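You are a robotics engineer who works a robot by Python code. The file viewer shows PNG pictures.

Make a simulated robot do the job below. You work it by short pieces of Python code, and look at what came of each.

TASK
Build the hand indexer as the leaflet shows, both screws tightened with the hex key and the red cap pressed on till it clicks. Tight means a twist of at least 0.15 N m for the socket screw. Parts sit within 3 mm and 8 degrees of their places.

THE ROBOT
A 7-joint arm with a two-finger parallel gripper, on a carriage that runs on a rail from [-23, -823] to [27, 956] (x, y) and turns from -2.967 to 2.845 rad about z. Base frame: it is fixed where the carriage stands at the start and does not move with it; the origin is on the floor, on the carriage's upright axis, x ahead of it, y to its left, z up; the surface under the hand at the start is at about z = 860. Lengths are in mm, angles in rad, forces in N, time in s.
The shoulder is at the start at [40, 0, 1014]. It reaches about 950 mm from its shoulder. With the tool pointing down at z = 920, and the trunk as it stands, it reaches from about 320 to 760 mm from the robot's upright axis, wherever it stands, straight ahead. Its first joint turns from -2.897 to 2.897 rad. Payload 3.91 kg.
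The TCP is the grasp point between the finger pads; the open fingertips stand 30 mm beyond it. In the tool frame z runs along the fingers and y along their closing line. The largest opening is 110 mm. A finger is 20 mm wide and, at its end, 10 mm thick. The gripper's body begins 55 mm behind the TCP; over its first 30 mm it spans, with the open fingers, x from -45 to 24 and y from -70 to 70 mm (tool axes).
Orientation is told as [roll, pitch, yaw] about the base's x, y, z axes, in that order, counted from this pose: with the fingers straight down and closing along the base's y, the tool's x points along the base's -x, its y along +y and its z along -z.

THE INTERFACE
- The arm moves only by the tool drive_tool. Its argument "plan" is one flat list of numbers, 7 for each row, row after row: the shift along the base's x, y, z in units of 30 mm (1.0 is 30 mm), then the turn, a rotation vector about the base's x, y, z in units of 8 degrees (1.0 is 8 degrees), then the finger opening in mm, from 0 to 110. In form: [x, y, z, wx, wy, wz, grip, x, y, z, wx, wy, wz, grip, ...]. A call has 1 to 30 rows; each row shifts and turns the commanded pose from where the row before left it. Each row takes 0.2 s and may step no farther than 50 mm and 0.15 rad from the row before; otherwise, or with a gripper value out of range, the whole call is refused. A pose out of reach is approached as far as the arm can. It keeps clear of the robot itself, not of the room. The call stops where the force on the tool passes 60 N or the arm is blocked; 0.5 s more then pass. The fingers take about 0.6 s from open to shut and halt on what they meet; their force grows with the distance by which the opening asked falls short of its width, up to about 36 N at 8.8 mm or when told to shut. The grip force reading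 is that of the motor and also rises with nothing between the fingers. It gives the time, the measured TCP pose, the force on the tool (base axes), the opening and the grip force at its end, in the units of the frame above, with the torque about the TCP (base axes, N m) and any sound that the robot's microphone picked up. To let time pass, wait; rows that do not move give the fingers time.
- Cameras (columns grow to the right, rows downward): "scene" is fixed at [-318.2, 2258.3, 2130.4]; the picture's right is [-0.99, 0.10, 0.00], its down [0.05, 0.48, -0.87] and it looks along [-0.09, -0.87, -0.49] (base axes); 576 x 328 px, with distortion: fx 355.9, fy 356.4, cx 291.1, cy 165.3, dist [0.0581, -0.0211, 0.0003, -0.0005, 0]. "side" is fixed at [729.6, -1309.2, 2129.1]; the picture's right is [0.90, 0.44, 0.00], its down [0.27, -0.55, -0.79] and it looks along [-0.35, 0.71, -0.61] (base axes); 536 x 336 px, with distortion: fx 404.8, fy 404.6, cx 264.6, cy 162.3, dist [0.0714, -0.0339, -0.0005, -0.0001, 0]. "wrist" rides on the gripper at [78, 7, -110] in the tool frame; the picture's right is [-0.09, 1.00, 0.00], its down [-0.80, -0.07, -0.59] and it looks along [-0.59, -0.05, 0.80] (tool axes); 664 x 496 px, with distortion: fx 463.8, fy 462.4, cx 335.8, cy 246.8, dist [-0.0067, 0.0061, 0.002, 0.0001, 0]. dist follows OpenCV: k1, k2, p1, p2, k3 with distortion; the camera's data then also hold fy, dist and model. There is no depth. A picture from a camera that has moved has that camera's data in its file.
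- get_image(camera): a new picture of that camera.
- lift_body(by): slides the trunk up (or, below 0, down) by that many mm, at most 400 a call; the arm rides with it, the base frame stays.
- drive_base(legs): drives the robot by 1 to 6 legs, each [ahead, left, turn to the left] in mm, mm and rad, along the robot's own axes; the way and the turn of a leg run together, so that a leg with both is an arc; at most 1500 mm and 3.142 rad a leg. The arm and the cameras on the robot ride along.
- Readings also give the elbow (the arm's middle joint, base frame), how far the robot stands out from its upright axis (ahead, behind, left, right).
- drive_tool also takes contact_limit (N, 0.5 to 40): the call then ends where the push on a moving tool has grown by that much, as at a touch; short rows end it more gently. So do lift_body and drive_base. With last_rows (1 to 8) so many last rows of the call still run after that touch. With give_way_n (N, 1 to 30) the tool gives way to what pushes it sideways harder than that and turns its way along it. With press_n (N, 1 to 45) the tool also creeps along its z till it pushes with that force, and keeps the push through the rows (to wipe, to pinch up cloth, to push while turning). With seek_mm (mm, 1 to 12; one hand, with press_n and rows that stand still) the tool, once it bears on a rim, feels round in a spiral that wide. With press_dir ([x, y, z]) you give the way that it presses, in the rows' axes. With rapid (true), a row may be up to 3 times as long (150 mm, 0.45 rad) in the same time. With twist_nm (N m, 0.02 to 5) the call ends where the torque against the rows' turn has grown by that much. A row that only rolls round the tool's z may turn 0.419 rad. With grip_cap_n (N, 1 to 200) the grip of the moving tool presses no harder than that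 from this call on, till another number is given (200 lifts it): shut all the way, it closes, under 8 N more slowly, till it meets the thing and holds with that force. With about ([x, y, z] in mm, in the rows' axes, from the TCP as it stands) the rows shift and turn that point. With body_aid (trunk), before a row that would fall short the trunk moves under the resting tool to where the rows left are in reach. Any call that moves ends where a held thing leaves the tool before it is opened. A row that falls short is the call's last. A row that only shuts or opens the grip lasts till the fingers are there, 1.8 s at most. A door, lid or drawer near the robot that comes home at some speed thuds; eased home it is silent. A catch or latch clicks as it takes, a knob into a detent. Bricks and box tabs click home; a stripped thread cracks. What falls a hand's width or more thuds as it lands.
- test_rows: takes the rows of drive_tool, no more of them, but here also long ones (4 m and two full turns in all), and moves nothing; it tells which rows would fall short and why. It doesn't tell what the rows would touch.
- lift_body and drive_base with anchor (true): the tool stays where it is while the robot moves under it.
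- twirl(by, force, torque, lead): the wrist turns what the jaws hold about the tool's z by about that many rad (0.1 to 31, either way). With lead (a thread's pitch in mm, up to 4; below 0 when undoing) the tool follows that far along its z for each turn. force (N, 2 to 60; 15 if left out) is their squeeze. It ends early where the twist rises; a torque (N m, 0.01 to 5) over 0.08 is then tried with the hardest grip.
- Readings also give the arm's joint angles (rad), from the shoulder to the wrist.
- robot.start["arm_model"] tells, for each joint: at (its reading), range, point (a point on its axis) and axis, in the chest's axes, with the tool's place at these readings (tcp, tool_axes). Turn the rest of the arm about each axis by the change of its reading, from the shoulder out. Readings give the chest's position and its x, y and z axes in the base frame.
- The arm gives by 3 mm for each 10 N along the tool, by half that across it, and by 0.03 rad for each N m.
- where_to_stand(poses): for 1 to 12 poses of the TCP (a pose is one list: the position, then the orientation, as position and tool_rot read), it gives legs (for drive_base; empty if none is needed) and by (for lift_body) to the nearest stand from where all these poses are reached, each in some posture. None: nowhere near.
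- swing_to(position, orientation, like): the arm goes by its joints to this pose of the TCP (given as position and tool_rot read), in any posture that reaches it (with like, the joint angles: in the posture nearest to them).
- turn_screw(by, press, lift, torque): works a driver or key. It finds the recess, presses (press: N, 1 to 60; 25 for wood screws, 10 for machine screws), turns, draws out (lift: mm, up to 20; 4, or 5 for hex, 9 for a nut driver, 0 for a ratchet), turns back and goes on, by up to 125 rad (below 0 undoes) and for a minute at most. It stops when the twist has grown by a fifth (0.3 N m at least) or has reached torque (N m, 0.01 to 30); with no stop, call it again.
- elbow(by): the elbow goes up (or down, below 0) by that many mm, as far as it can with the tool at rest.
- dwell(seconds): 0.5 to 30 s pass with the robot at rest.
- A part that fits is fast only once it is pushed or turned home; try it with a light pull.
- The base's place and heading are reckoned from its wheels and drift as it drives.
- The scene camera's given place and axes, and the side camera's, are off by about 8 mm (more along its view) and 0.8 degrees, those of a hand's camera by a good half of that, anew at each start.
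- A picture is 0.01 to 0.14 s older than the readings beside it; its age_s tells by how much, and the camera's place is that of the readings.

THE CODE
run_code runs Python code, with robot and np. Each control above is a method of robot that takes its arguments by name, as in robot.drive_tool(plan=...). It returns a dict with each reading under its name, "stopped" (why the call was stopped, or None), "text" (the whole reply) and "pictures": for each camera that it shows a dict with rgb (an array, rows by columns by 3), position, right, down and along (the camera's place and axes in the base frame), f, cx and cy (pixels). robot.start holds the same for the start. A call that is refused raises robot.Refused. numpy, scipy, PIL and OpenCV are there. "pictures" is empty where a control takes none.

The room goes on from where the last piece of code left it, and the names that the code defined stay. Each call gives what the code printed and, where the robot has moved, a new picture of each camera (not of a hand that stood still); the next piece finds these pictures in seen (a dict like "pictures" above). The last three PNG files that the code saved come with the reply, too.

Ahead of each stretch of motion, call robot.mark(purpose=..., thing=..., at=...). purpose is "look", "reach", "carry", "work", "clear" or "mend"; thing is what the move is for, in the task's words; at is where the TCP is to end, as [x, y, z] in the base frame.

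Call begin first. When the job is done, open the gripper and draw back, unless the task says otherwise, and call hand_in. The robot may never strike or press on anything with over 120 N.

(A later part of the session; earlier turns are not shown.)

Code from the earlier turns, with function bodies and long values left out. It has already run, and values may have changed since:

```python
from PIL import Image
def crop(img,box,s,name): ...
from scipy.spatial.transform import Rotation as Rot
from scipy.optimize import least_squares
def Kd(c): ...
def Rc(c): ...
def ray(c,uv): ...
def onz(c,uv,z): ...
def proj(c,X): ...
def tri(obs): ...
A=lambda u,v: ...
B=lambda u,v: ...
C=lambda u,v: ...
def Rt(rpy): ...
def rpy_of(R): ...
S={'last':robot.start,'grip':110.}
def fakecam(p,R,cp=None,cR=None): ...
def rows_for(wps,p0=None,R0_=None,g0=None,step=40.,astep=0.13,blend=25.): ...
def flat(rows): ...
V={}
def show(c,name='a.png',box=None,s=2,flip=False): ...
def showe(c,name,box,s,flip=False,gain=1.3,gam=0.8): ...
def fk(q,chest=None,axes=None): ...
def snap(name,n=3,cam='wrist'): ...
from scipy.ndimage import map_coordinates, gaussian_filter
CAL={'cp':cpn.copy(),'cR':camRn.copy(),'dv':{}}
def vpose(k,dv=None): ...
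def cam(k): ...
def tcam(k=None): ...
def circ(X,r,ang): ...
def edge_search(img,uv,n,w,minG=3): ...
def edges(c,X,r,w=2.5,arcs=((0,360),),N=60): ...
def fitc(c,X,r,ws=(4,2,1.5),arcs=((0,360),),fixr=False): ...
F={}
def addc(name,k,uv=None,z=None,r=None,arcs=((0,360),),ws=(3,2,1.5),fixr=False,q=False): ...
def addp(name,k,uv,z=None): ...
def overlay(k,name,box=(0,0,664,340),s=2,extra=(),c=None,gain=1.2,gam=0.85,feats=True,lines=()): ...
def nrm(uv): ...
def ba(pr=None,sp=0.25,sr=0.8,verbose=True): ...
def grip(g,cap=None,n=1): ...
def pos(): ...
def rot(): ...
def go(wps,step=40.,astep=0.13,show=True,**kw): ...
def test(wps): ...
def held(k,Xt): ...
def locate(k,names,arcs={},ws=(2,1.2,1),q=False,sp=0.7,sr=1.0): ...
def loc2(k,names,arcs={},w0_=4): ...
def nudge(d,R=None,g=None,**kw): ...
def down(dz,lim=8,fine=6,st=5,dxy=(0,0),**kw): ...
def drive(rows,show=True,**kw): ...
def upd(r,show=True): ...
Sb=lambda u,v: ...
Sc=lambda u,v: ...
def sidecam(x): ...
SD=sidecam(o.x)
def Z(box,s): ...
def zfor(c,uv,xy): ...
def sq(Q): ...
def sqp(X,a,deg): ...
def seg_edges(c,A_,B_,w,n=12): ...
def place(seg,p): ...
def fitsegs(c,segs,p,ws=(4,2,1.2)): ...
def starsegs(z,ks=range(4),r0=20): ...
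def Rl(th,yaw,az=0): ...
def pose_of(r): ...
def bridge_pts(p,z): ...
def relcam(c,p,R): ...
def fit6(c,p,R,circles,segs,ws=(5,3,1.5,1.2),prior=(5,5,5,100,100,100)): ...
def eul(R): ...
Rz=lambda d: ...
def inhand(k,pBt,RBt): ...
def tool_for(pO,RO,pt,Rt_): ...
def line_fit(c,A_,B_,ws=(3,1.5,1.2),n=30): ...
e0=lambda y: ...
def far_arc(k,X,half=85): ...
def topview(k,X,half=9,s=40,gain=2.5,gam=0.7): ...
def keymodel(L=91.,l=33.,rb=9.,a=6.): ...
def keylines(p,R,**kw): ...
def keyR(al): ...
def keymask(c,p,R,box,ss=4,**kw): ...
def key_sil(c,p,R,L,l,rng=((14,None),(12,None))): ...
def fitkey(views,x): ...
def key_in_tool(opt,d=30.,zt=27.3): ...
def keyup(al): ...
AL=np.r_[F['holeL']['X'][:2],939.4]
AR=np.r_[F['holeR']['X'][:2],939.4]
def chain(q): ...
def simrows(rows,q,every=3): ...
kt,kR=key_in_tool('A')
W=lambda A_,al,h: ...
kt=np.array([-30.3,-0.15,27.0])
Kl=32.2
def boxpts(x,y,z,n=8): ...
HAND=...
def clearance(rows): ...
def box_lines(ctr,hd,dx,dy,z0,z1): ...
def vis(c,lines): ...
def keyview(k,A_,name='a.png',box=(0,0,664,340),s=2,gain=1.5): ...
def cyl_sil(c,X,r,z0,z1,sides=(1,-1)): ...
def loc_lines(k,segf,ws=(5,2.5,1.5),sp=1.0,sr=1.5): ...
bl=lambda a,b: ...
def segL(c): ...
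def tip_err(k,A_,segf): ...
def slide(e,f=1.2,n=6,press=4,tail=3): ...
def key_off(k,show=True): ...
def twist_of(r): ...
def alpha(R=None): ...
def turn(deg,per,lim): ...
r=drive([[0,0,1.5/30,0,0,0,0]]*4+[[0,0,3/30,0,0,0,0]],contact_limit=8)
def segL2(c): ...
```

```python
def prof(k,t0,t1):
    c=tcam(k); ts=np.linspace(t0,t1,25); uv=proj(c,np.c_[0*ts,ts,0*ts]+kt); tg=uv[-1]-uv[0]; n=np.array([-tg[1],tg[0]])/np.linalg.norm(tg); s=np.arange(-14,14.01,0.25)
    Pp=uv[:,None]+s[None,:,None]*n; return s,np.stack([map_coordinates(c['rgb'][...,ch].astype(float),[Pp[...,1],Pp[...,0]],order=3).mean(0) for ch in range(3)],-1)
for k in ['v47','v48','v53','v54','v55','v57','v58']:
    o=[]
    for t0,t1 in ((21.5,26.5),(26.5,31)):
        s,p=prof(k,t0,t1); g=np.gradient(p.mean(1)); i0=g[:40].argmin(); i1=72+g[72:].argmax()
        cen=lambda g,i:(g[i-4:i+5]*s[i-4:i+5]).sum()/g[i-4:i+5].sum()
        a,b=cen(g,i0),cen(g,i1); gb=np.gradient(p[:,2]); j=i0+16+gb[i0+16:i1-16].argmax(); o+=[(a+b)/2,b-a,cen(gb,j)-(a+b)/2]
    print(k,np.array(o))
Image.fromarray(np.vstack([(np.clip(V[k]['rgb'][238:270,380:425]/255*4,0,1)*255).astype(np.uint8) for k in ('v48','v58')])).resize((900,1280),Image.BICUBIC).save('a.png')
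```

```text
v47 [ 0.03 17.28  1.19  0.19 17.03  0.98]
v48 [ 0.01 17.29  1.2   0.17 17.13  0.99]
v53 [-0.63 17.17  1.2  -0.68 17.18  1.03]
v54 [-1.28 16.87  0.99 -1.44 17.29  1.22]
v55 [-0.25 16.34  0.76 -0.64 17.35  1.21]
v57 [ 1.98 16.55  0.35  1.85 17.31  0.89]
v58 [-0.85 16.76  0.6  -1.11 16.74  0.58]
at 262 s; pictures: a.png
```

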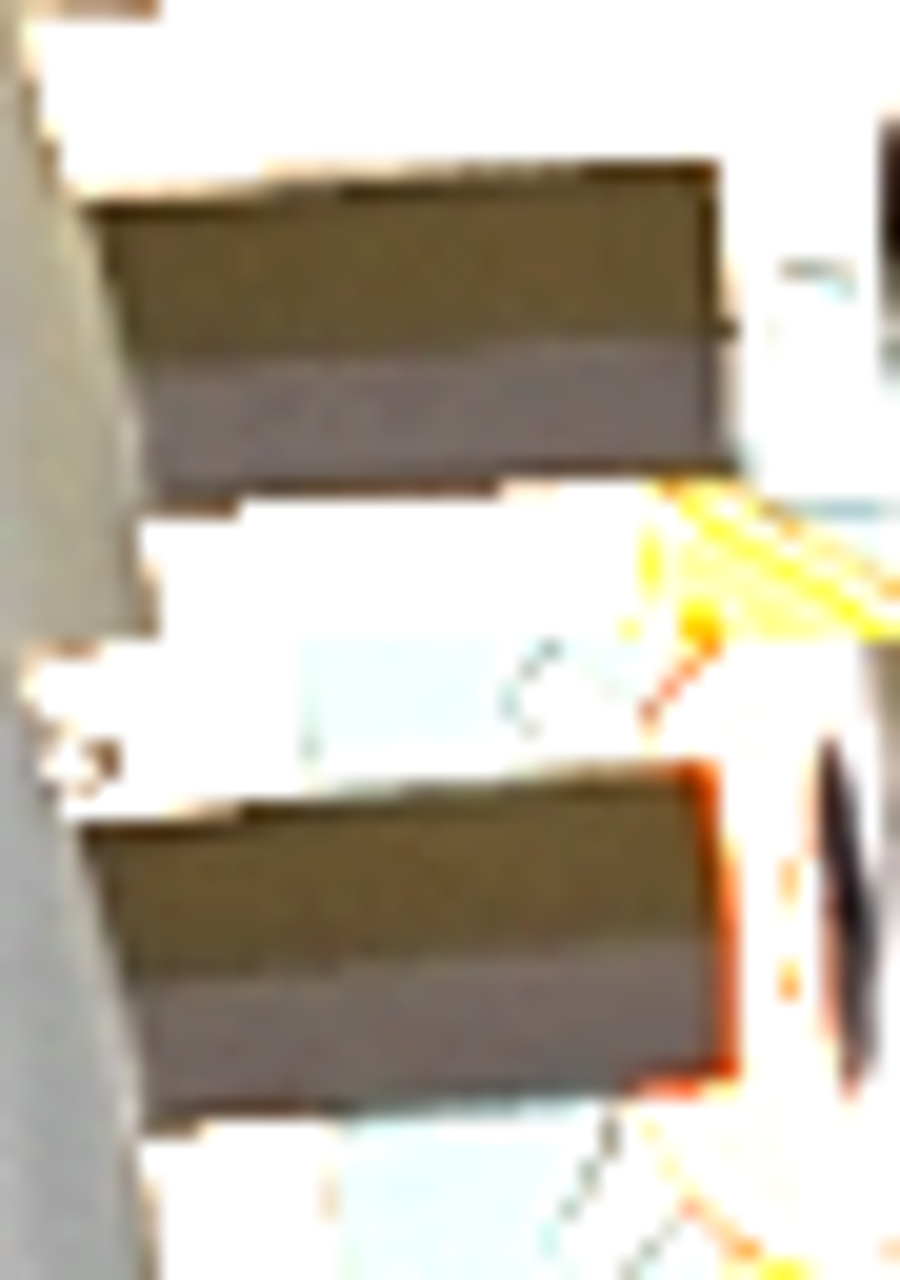

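```python
kt_old,kR_old=kt.copy(),kR.copy()
kR=(Rot.from_euler('y',-2.7,degrees=True)*Rot.from_euler('x',2.8,degrees=True)).as_matrix(); kt=np.array([-30.25,-0.15,26.35])+1.25*np.array([-0.607,0.0,0.795])
print(kR,kt+kR@[0,Kl,0]); key_off('v58')
for k in ('v35','v36'):
    print(k,fitc(cam(k),AR,6.4,ws=(3,2,1.2,1))[:2])
wp=[(S['cp']+[0,0,33],None,0),(*W(AR+[3,25,0],227,34),0),(*W(AR,236,16),0),(*W(AR,238.5,5),0)]
full=wp+[(*W(AR,238.5,-5),0),(*W(AR,215,-5),0)]
test(full); clearance(rows_for(full,S['cp'],S['cR'],step=15))
```

```text
[[ 1.   -0.   -0.05]
 [ 0.    1.   -0.05]
 [ 0.05  0.05  1.  ]] [-31.08  32.01  28.91]
numpy/_core/fromnumeric.py:3860: RuntimeWarning: Mean of empty slice.
  return _methods._mean(a, axis=axis, dtype=dtype,
numpy/_core/_methods.py:144: RuntimeWarning: invalid value encountered in scalar divide
  ret = ret.dtype.type(ret / rcount)
v58 short(off,width) long1 long2 [ 0.02 -0.38  1.68 -4.82   nan   nan] mark 310.58 149.78
v35 (array([516.38, -49.32, 939.4 ]), np.float64(6.43481722877818))
v36 (array([516.9 , -50.15, 939.4 ]), np.float64(6.4616868200994295))
every row is in reach
{('fingers', 'mech'): (35, 28), ('fingers', 'bridge'): (15, 27), ('fingers', 'shaftL'): (21, 8), ('fingers', 'shaftR'): (31, 13), ('body', 'plate'): (21, 28), ('body', 'mech'): (0, 28), ('body', 'bridge'): (10, 7), ('body', 'shaftL'): (36, 12), ('body', 'shaftR'): (32, 28), ('body', 'ring'): (31, 26), ('back', 'plate'): (22, 28), ('back', 'mech'): (0, 26), ('back', 'bridge'): (2, 28), ('back', 'shaftL'): (31, 28), ('back', 'shaftR'): (31, 28), ('back', 'ring'): (27, 28)}
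at 262 s; pictures: scene, wrist, side
```

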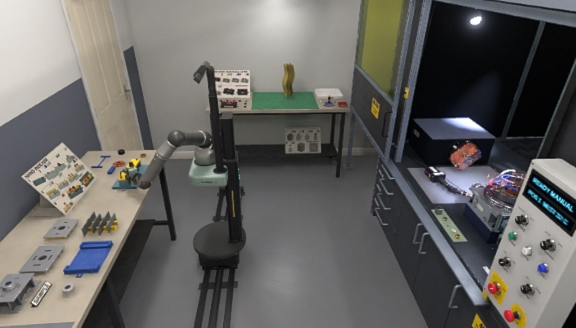

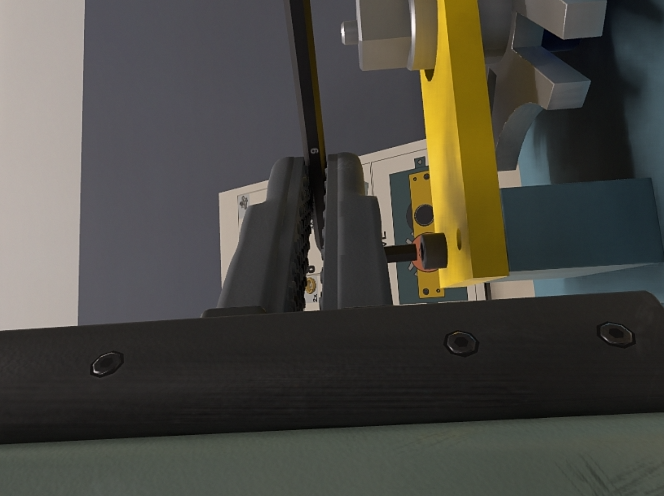

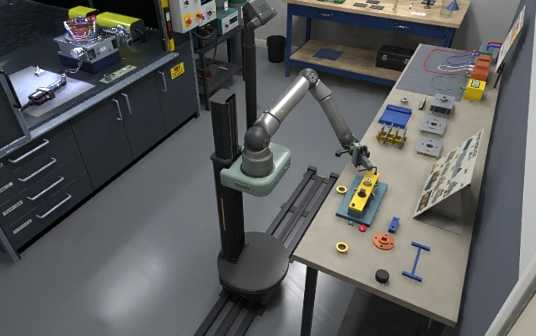

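```python
snap('side1',6,'side')
def hand_lines(p,R):
    out=[]
    for (x,y,z) in [((-45,24),(-70,70),(-85,-55)),((-80,-45),(-25,25),(-170,-95))]:
        cs=np.array([[a,b,c_] for a in x for b in y for c_ in z])
        for i in range(8):
            for j in range(i):
                if (cs[i]!=cs[j]).sum()==1: out.append(cs[[i,j]]@R.T+p)
    return out
for k,n,(p_,R_) in [('side1','a.png',(pos(),rot())),('side0','b.png',vpose('v0'))]:
    c=dict(SD,rgb=V[k]['rgb']); u=proj(c,p_-100*R_[:,2]).astype(int)
    overlay(k,n,(u[0]-40,u[1]-40,u[0]+40,u[1]+40),12,c=c,feats=False,gain=1.5,lines=hand_lines(p_,R_))
```

```text
at 262 s; pictures: a.png, b.png
```

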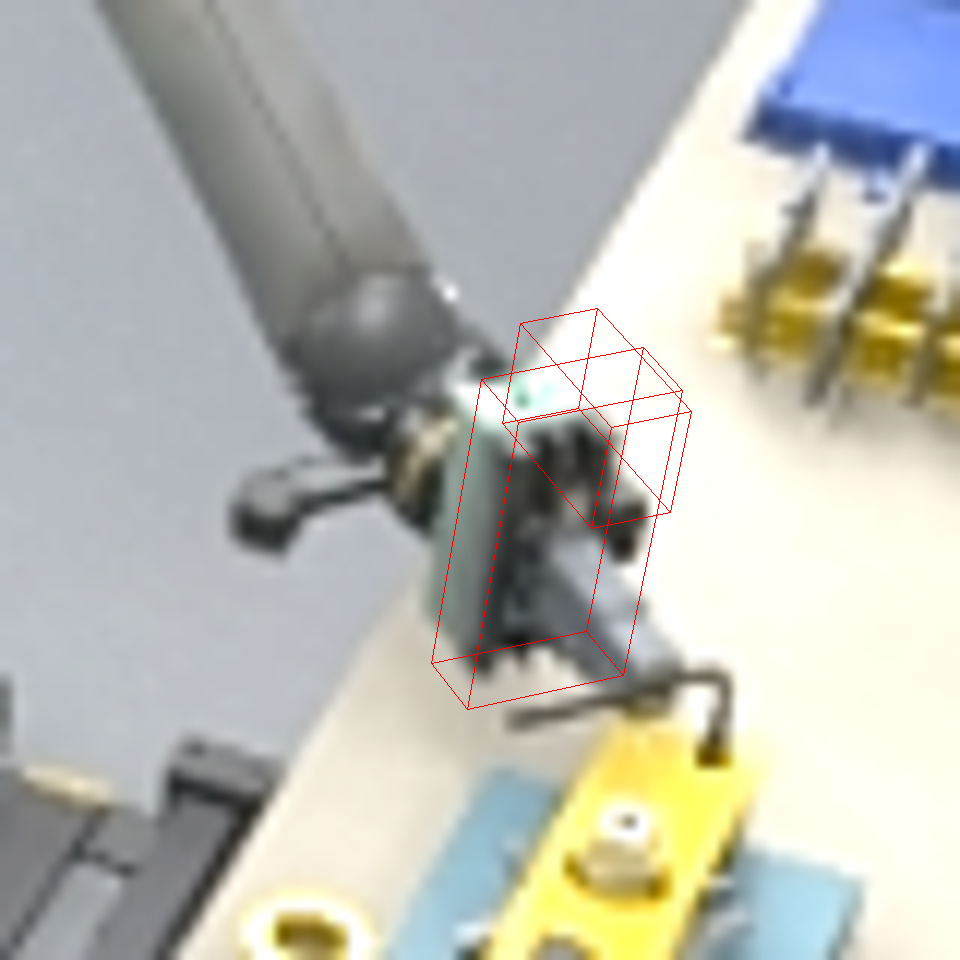

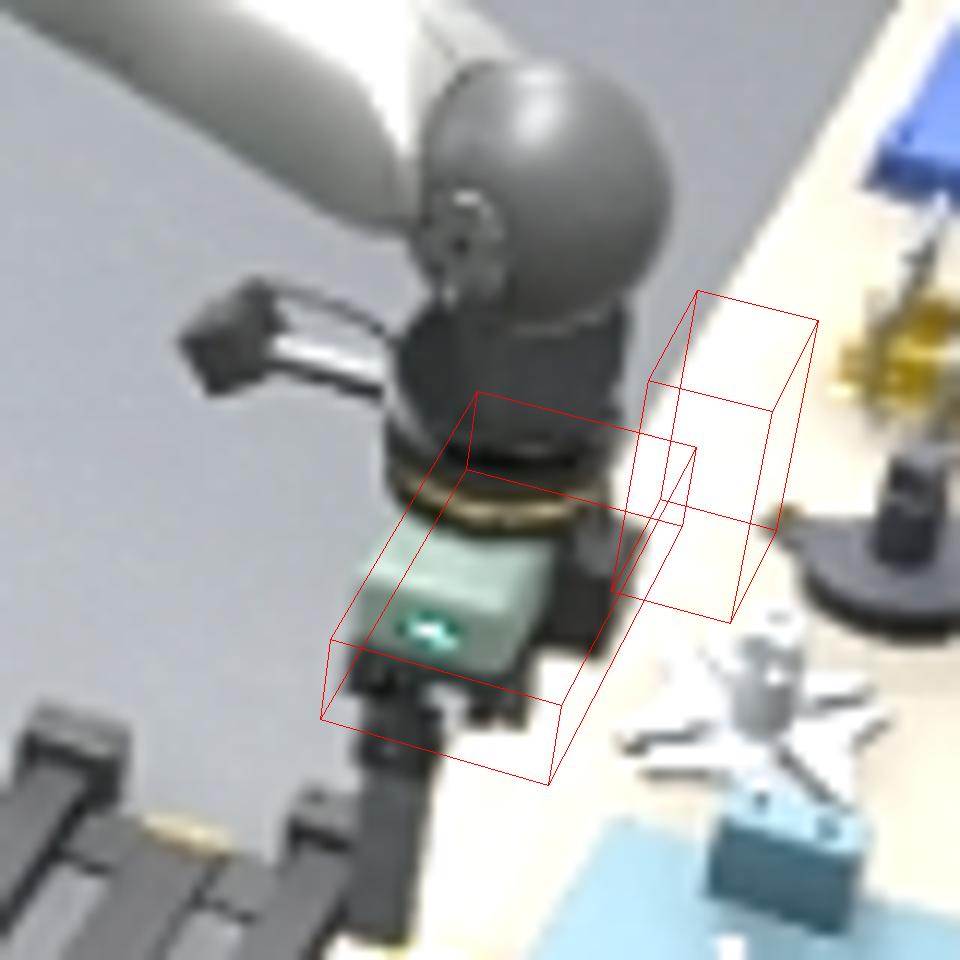

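```python
HAND.update({'body':np.r_[boxpts((-26,26),(-65,65),(-115,-55)),boxpts((-48,-24),(-25,25),(-115,-55),5)],'back':boxpts((-45,45),(-45,45),(-250,-110),10),'cam':boxpts((45,100),(-20,40),(-140,-90),6)})
clearance(rows_for(full,S['cp'],S['cR'],step=15))
robot.mark(purpose='carry',thing='hex key',at=list(W(AR,238.5,-4)[0]))
r=go(wp,step=28); print(r['joint angles'],S['cp'])
snap('v59',6); CAL['dv']['v59']=np.array([-1.1,0.4,-0.8,0,0,0])
keyview('v59',AR,'a.png',(330,0,664,320),4); keyview('v59',AR,'b.png',(360,215,500,305),10); key_off('v59')
```

```text
{('fingers', 'mech'): (35, 28), ('fingers', 'bridge'): (15, 27), ('fingers', 'shaftL'): (21, 8), ('fingers', 'shaftR'): (31, 13), ('body', 'plate'): (26, 28), ('body', 'mech'): (15, 28), ('body', 'bridge'): (18, 28), ('body', 'shaftL'): (39, 12), ('body', 'shaftR'): (29, 28), ('body', 'ring'): (32, 27), ('back', 'mech'): (36, 28)}
t 265.0 p [476.52 -59.77 976.7 ] rpy(mrad) [-1522.     7.   979.] F [-0.1, -0.1, -0.6] T [0.02, 0.03, 0.03] gap 5.9 gf 36.7 stop None {}
[-1.052, 1.066, -0.846, 2.538, -2.285, 1.049, 2.187] [476.68 -60.4  977.86]
tip [515.31 -49.02 942.3 ] screw [516.7  -50.11 939.4 ]
tip [515.31 -49.02 942.3 ] screw [516.7  -50.11 939.4 ]
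v59 short(off,width) long1 long2 [-0.14 -0.29   nan   nan   nan   nan] mark 310.6 149.64
at 265 s; pictures: scene, wrist, side, a.png, b.png
```

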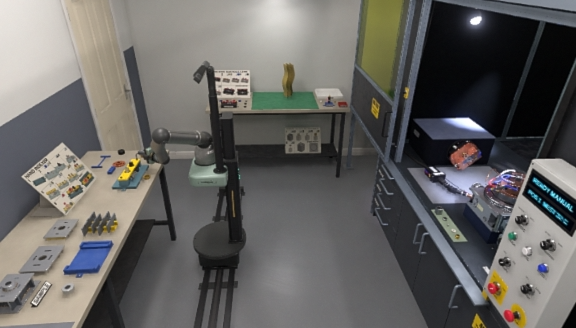

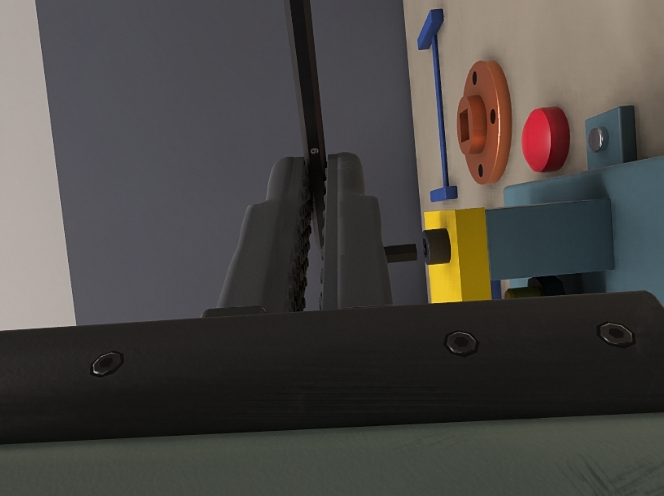

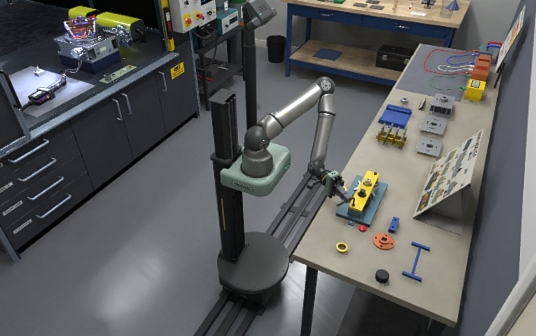

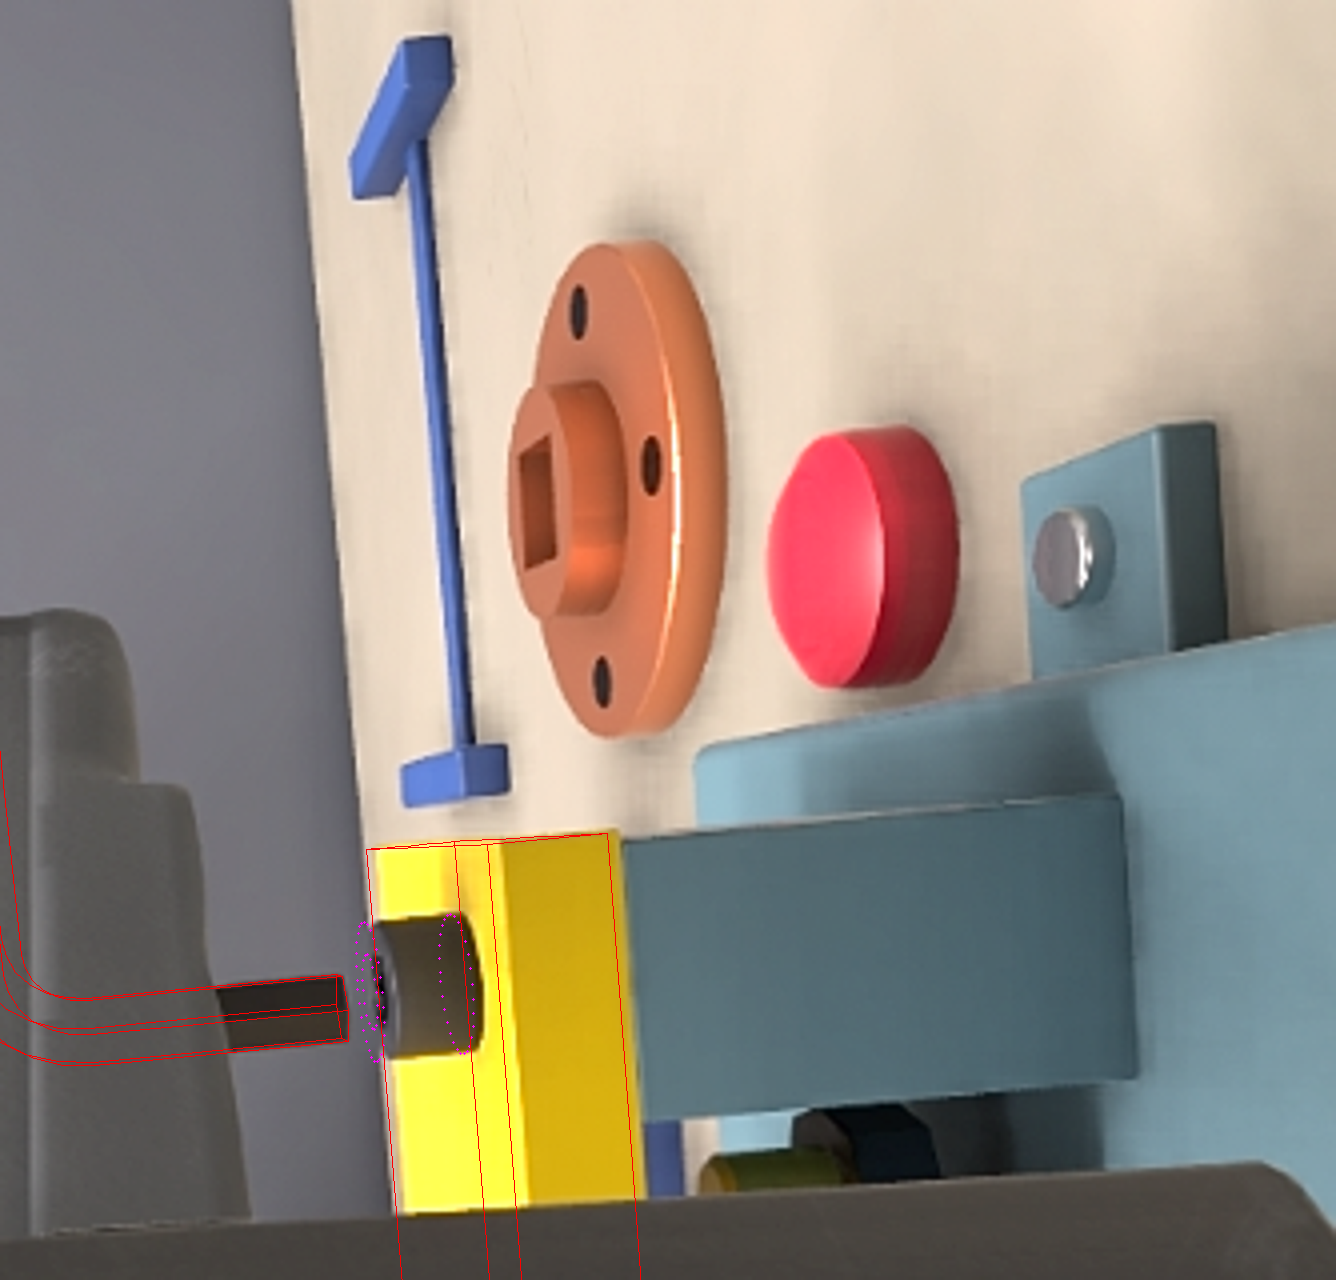

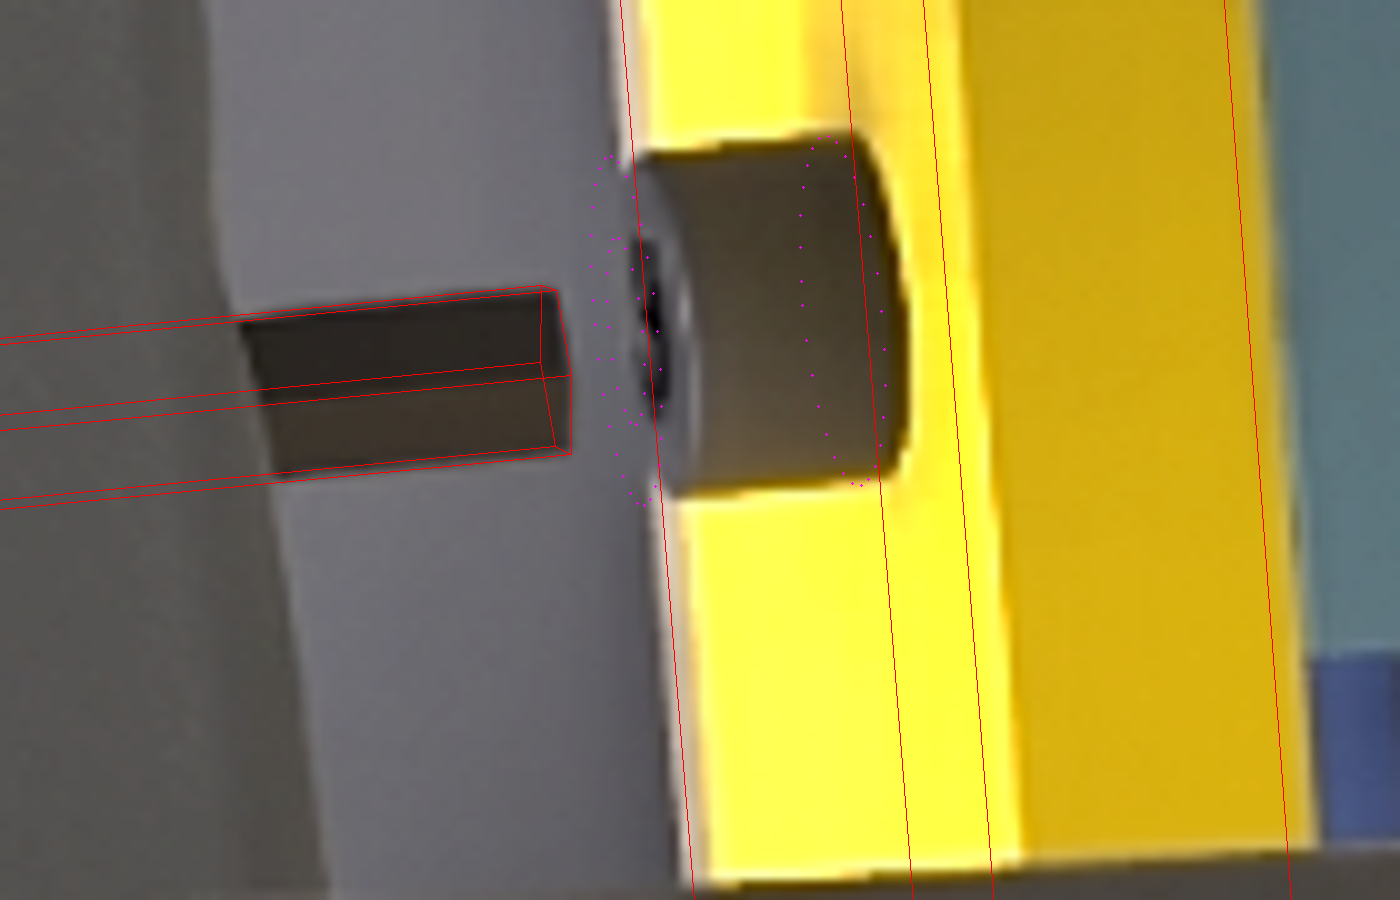

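```python
bs=lambda a,b:tuple(place([a,b],[532.1,71.5,-1.6]))
for k in ('v10','v14'):
    print(k,'top',line_fit(cam(k),*bs([-28,-132,921.35],[-28,-111,921.35]))[:2],'foot',line_fit(cam(k),*bs([-28,-132,879.35],[-28,-111,879.35]))[:2], bs([-28,-132,879.35],[-28,-111,879.35]))
def segR(c): return cyl_sil(c,AR,6.5,932,938.5)+[bl([-28,-134,931.4],[-28,-108,931.4]),bl([-28,-133,921.4],[-28,-112,921.4]),bl([-28,-135,922.5],[-28,-135,930.5]),bs([-28,-132,879.4],[-28,-111,879.4])]
def loc_mix(k,segf,names,ws=(5,2.5,1.5),sp=1.2,sr=1.5):
    d=CAL['dv'].get(k,np.array([-1.,0.4,0,0,0,0]))
    mk=lambda d:dict(fakecam(*vpose(k,d),CAL['cp'],CAL['cR']),rgb=V[k]['rgb'])
    for w in ws:
        c=mk(d); E=[seg_edges(c,a,b,w,10) for a,b in segf(c)]; U=[]
        for n in names:
            u=proj(c,F[n]['X']); b=np.round(u).astype(int); g=c['rgb'][b[1]-11:b[1]+12,b[0]-6:b[0]+7,0].astype(float); g=np.clip(np.median(g)*0.75-g,0,None); yy,xx=np.mgrid[b[1]-11:b[1]+12,b[0]-6:b[0]+7]; U.append([(g*xx).sum()/g.sum(),(g*yy).sum()/g.sum()])
        def f(d):
            c=mk(d); out=[]
            for (a,b),e in zip(segf(c),E):
                if len(e)<3: out.append(0); continue
                ua,ub=proj(c,np.array([a,b])); t=(ub-ua)/np.linalg.norm(ub-ua); out.append(np.median((e-ua)@[t[1],-t[0]]))
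            return np.r_[np.array(out)/0.35,(proj(c,np.array([F[n]['X'] for n in names]))-U).ravel()/0.7,d[:3]/sp,d[3:]/sr]
        o=least_squares(f,d,loss='soft_l1',f_scale=1.5); d=o.x
    CAL['dv'][k]=d; print(k,'dv',d,'res',o.fun[:-6]*0.35,'sd',np.sqrt(np.diag(np.linalg.inv(o.jac.T@o.jac)))[:3])
AR[:2]=[516.75,-50.1]
def tip_errR(k,new=True):
    if new: snap(k,5)
    loc_mix(k,segR,['dotF','dotL','dotR']); t=held(k,kt+kR@[0,Kl,0]); print('   tip',t,'err',AR-t); return AR-t
e=tip_errR('v59',False); keyview('v59',AR,'b.png',(360,215,500,305),10)
```

```text
v10 top (array([500.64, -59.67, 921.35]), array([501.1 , -38.68, 921.35])) foot (array([500.57, -59.67, 879.35]), array([501.16, -38.68, 879.35])) (array([500.43, -59.67, 879.35]), array([501.01, -38.67, 879.35]))
v14 top (array([500.61, -59.67, 921.35]), array([501.2 , -38.68, 921.35])) foot (array([500.49, -59.67, 879.35]), array([501.19, -38.68, 879.35])) (array([500.43, -59.67, 879.35]), array([501.01, -38.67, 879.35]))
v59 dv [-0.93  0.66  0.11 -0.55 -0.41 -1.85] res [ 0.16  0.07  0.11 -0.13 -0.49 -0.04  0.   -0.19 -0.16 -0.19 -0.16 -0.19] sd [0.43 0.12 0.18]
   tip [515.51 -48.85 943.22] err [ 1.24 -1.25 -3.82]
tip [515.51 -48.85 943.22] screw [516.75 -50.1  939.4 ]
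at 265 s; pictures: b.png
```

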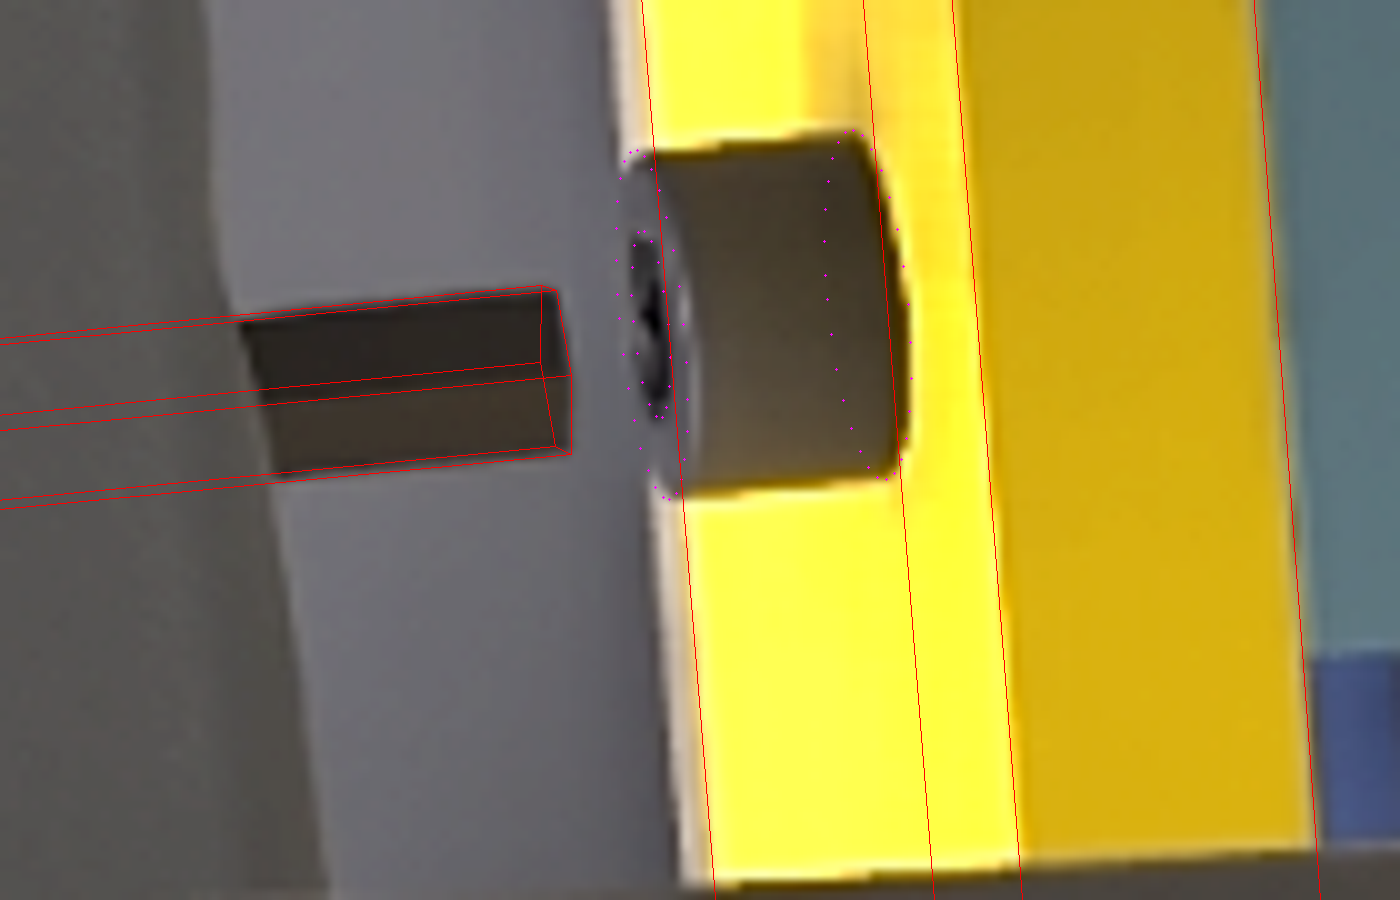

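```python
r=drive([[0.9/30,-1.1/30,-1/30,0,0,0,0]]+[[0,0,-0.8/30,0,0,0,0]]*11,contact_limit=3.5)
e=tip_errR('v60'); key_off('v60'); keyview('v60',AR,'b.png',(360,215,500,305),10)
```

```text
t 267.1 p [476.31 -61.82 973.72] rpy(mrad) [-1524.     4.   978.] F [0.4, 0.5, 0.2] T [0.04, -0.06, 0.01] gap 5.9 gf 36.4 stop stopped in row 8: the force on the tool changed by as much as was asked; the commanded pose now lies on the row's line, as far along as the tool got {}
v60 dv [-1.37  0.07 -0.86  0.28  0.47 -0.17] res [ 0.15  0.11  0.23 -0.09 -0.25 -0.12  0.12 -0.02  0.02 -0.05 -0.06  0.07] sd [0.45 0.11 0.17]
   tip [514.92 -51.39 939.37] err [1.83 1.29 0.03]
v60 short(off,width) long1 long2 [-0.01 -0.25   nan   nan -0.23  0.38] mark 310.48 149.67
tip [514.92 -51.39 939.37] screw [516.75 -50.1  939.4 ]
at 267 s; pictures: scene, wrist, side, b.png
```

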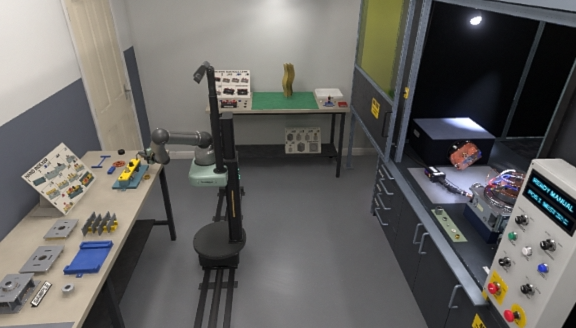

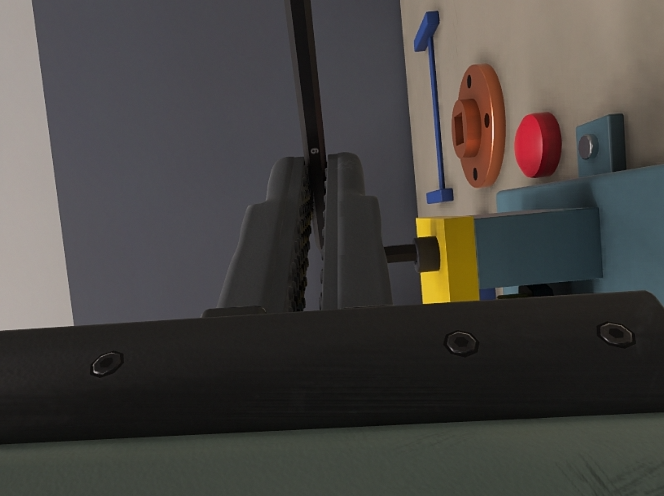

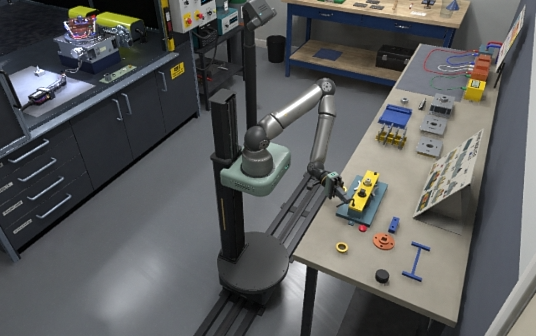

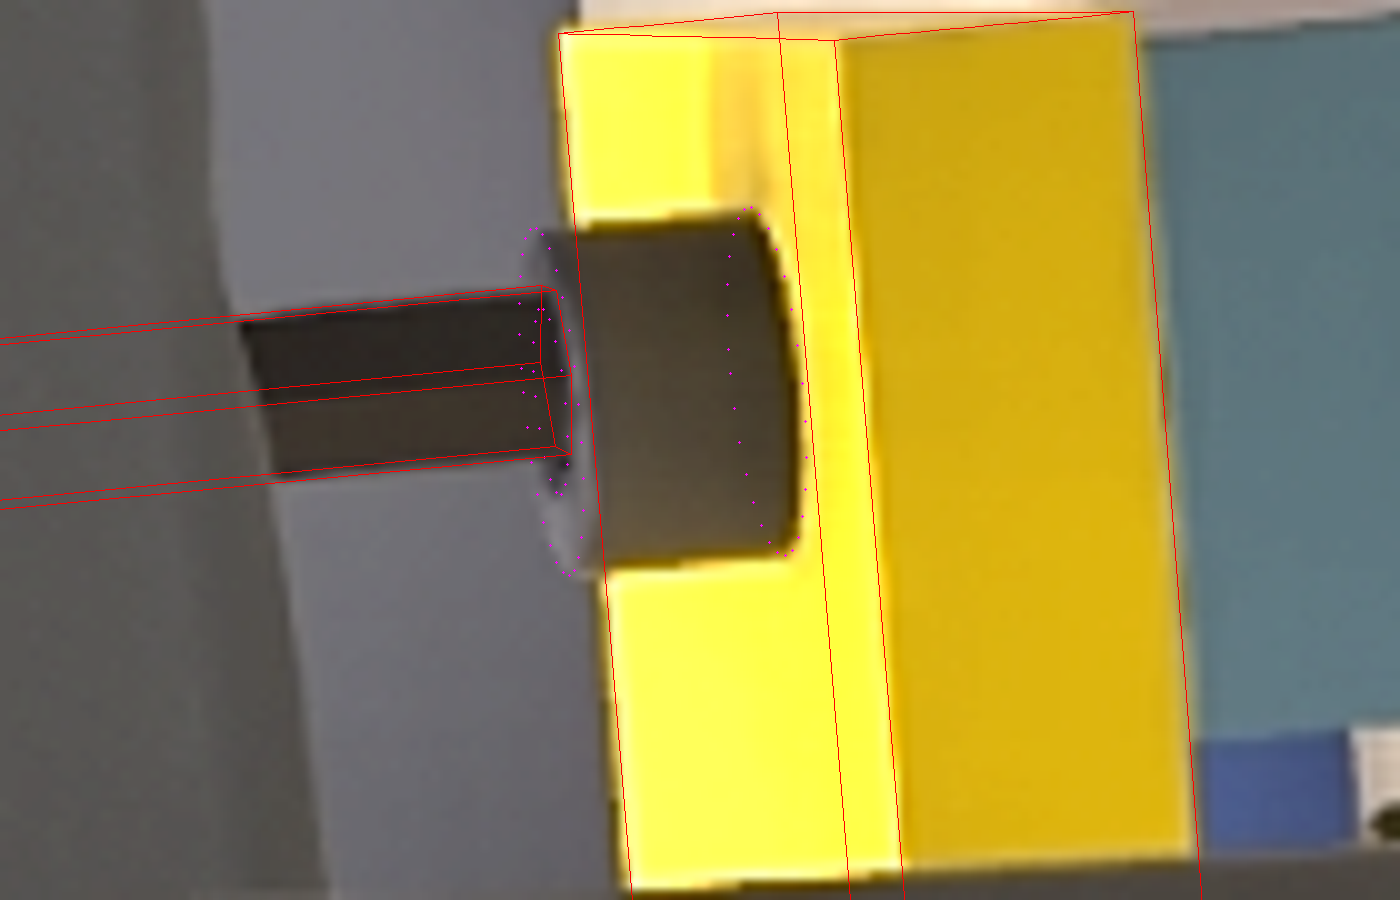

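```python
robot.mark(purpose='work',thing='hex key',at=list(W(AR,238.5,-4)[0]))
r=slide([1.5,1.8],1.0,n=9,press=3.5)
e=tip_errR('v61'); o=key_off('v61'); keyview('v61',AR,'b.png',(360,215,500,305),10)
```

```text
t 269.6 p [477.87 -60.01 972.49] rpy(mrad) [-1524.     6.   976.] F [-2.5, -2.4, 3.2] T [-0.04, -0.02, -0.04] gap 5.9 gf 36.2 stop None {'mean force': [-2.88, -1.54, 3.72]}
v61 dv [-1.25 -0.15 -0.12 -0.21 -0.3  -0.35] res [ 0.21  0.14  0.2  -0.1  -0.39 -0.16  0.01 -0.02 -0.12 -0.1  -0.16  0.06] sd [0.45 0.11 0.17]
   tip [516.62 -49.95 938.85] err [ 0.13 -0.15  0.55]
v61 short(off,width) long1 long2 [ 0.04 -0.31   nan   nan -0.34  0.32] mark 310.39 149.61
tip [516.62 -49.95 938.85] screw [516.75 -50.1  939.4 ]
at 270 s; pictures: scene, wrist, side, b.png
```

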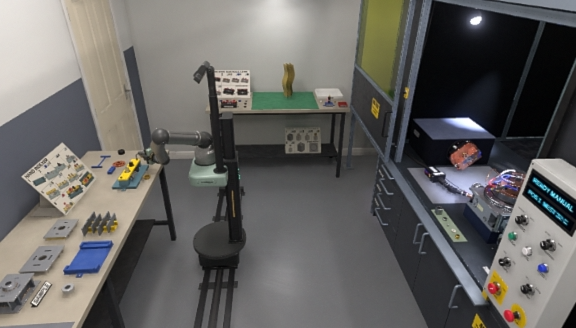

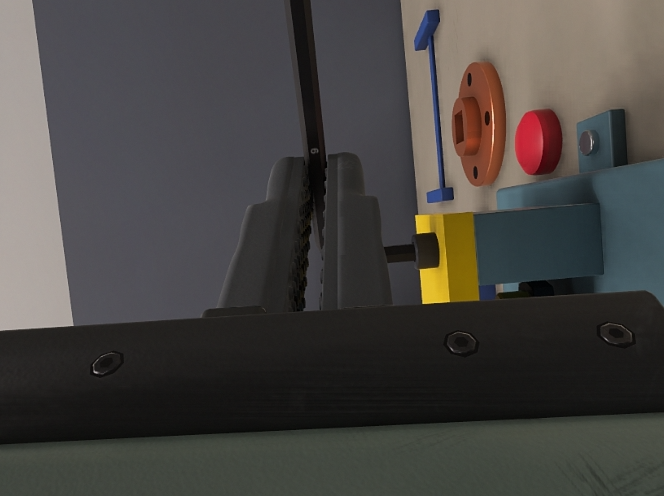

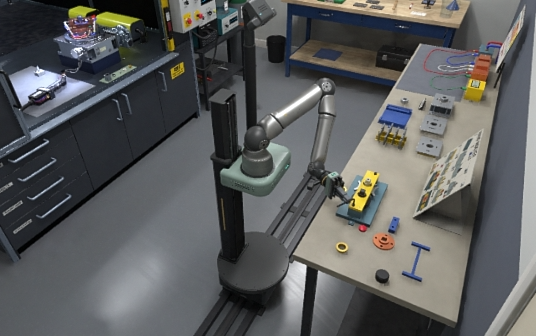

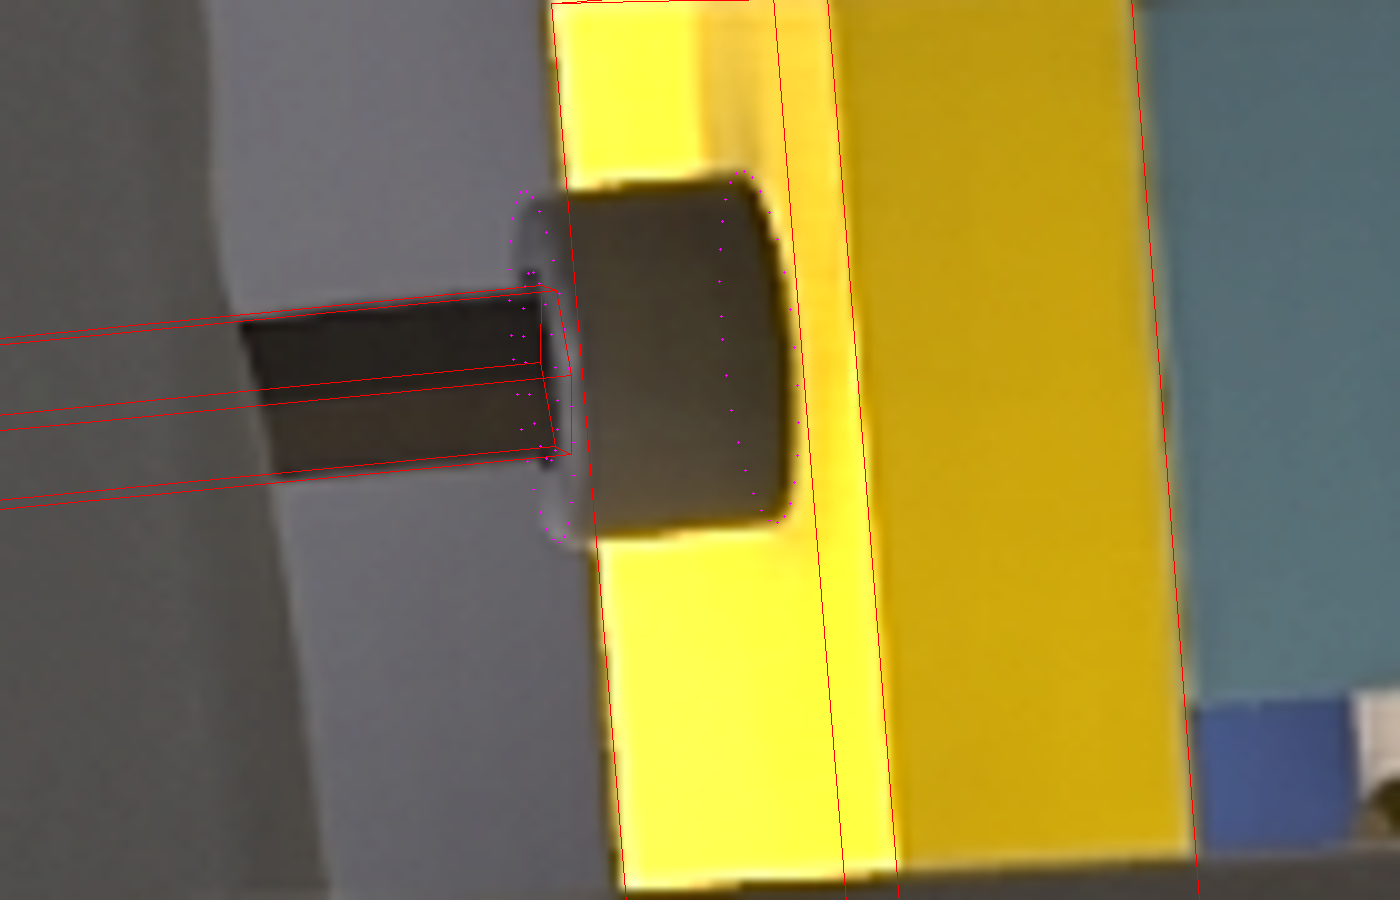

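```python
r=slide([-0.5,-0.3],1.0,n=3,press=4.5,tail=5)
e=tip_errR('v62'); o=key_off('v62'); keyview('v62',AR,'b.png',(360,215,500,305),10)
```

```text
t 271.4 p [477.15 -60.33 968.08] rpy(mrad) [-1529.     0.   978.] F [-1.1, 0.1, 5.5] T [0.07, -0.21, 0.02] gap 5.9 gf 35.8 stop None {'mean force': [-0.39, -0.49, 1.04]}
v62 dv [-1.26 -0.03 -0.23  0.73  2.45 -0.58] res [ 0.23  0.2   0.25  0.03 -0.51 -0.12  0.27 -0.09  0.19 -0.06  0.16  0.04] sd [0.46 0.12 0.16]
   tip [516.02 -49.96 934.55] err [ 0.73 -0.14  4.85]
v62 short(off,width) long1 long2 [-0.13 -0.23   nan   nan   nan   nan] mark 310.59 149.59
tip [516.02 -49.96 934.55] screw [516.75 -50.1  939.4 ]
at 271 s; pictures: scene, wrist, side, b.png
```

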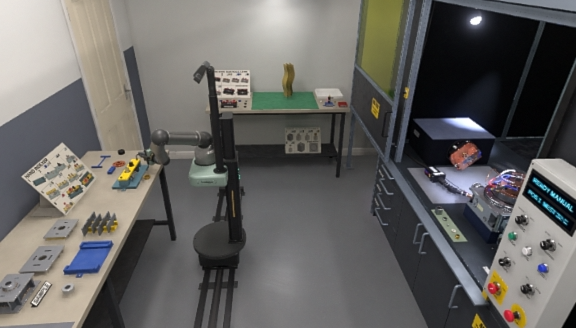

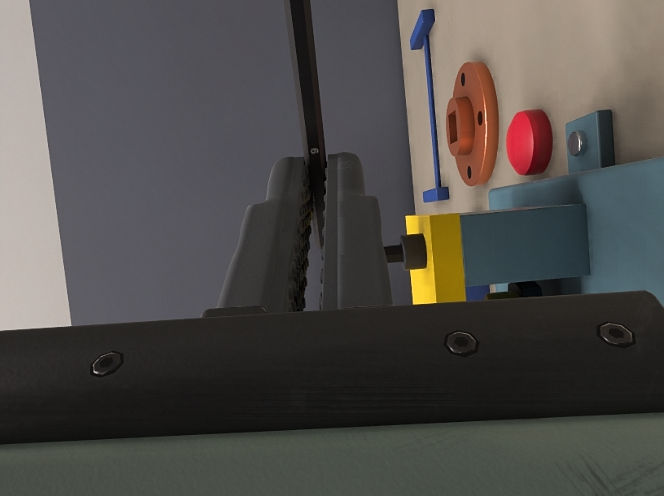

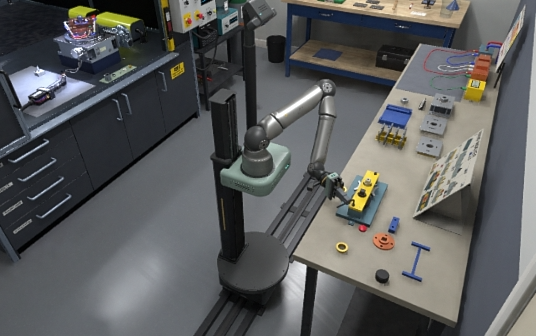

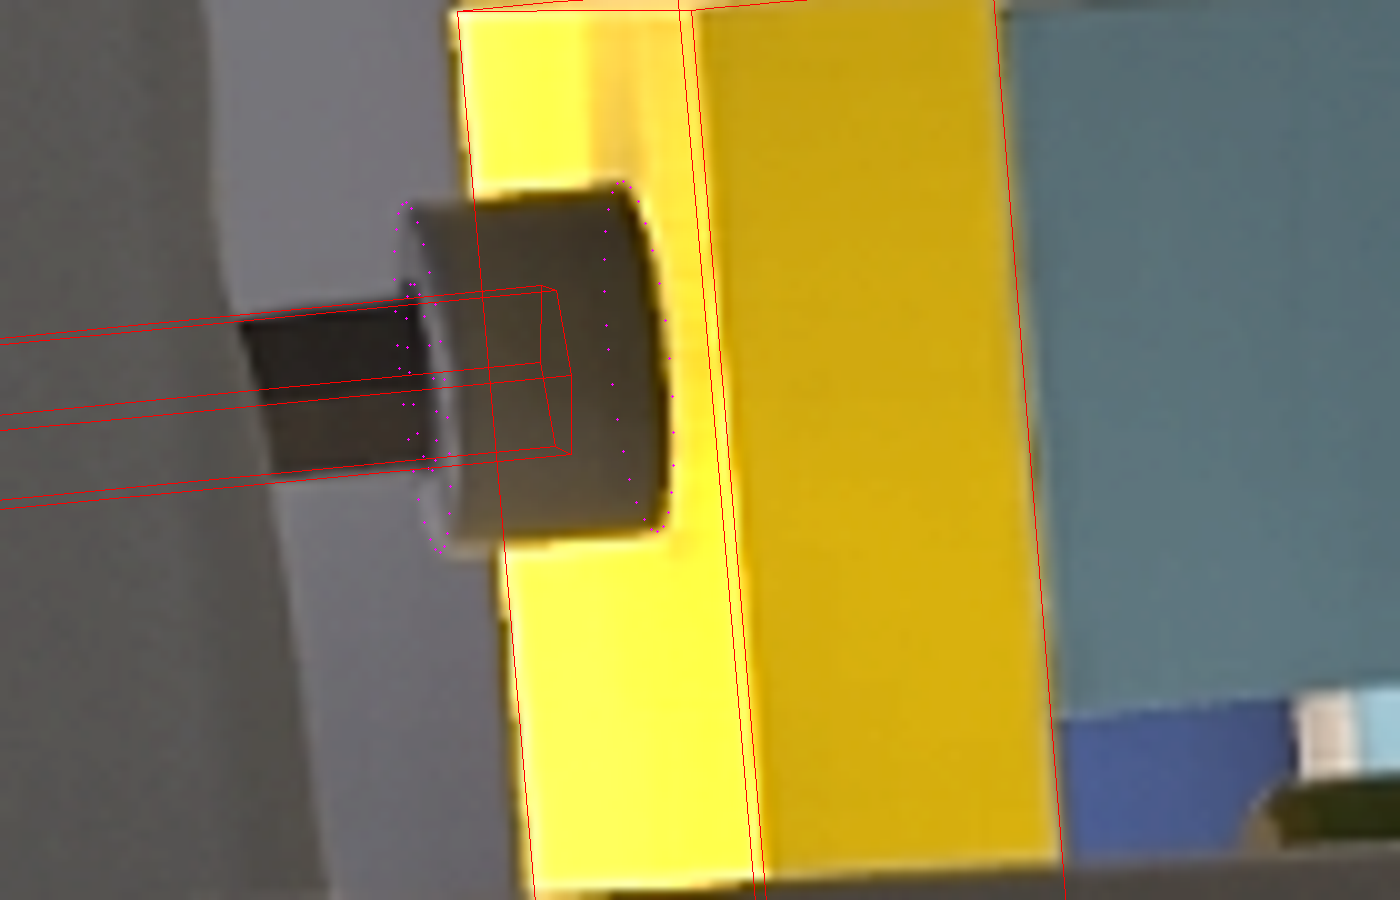

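```python
ax_t=np.array([-30.4,32,28.0])
def turn(deg,per,lim,dz=0.,tail=0):
    n=int(round(abs(deg)/per)); cp,cR=S['cp'].copy(),S['cR'].copy(); a=cR@ax_t; a0=alpha()
    kw={'twist_nm':lim} if lim else {}
    rows=[[0,0,0,0,0,deg/n/8,0] for _ in range(n)]+[[0]*7]*tail; rows[0][2]=dz/30
    r=drive(rows,about=[float(v) for v in a],**kw)
    dd=deg if not r['stopped'] else alpha()-alpha(cR)
    S['cR']=Rz(dd)@cR; S['cp']=cp+a-Rz(dd)@a+[0,0,dz]
    print('  alpha',round(a0,2),'->',round(alpha(),2),'twist about the screw',round(twist_of(r),3)); return r
r=turn(-13,0.72,0.2,dz=0.4)
snap('v63',4); key_off('v63')
```

```text
t 276.1 p [477.14 -51.93 969.17] rpy(mrad) [-1527.     7.   754.] F [-0.8, -2.7, 5.6] T [-0.15, -0.07, 0.08] gap 5.9 gf 35.8 stop None {}
  alpha 236.05 -> 223.2 twist about the screw 0.187
v63 short(off,width) long1 long2 [ 1.92 -0.2    nan   nan -0.33 -0.05] mark 310.72 148.87
at 276 s; pictures: scene, wrist, side
```

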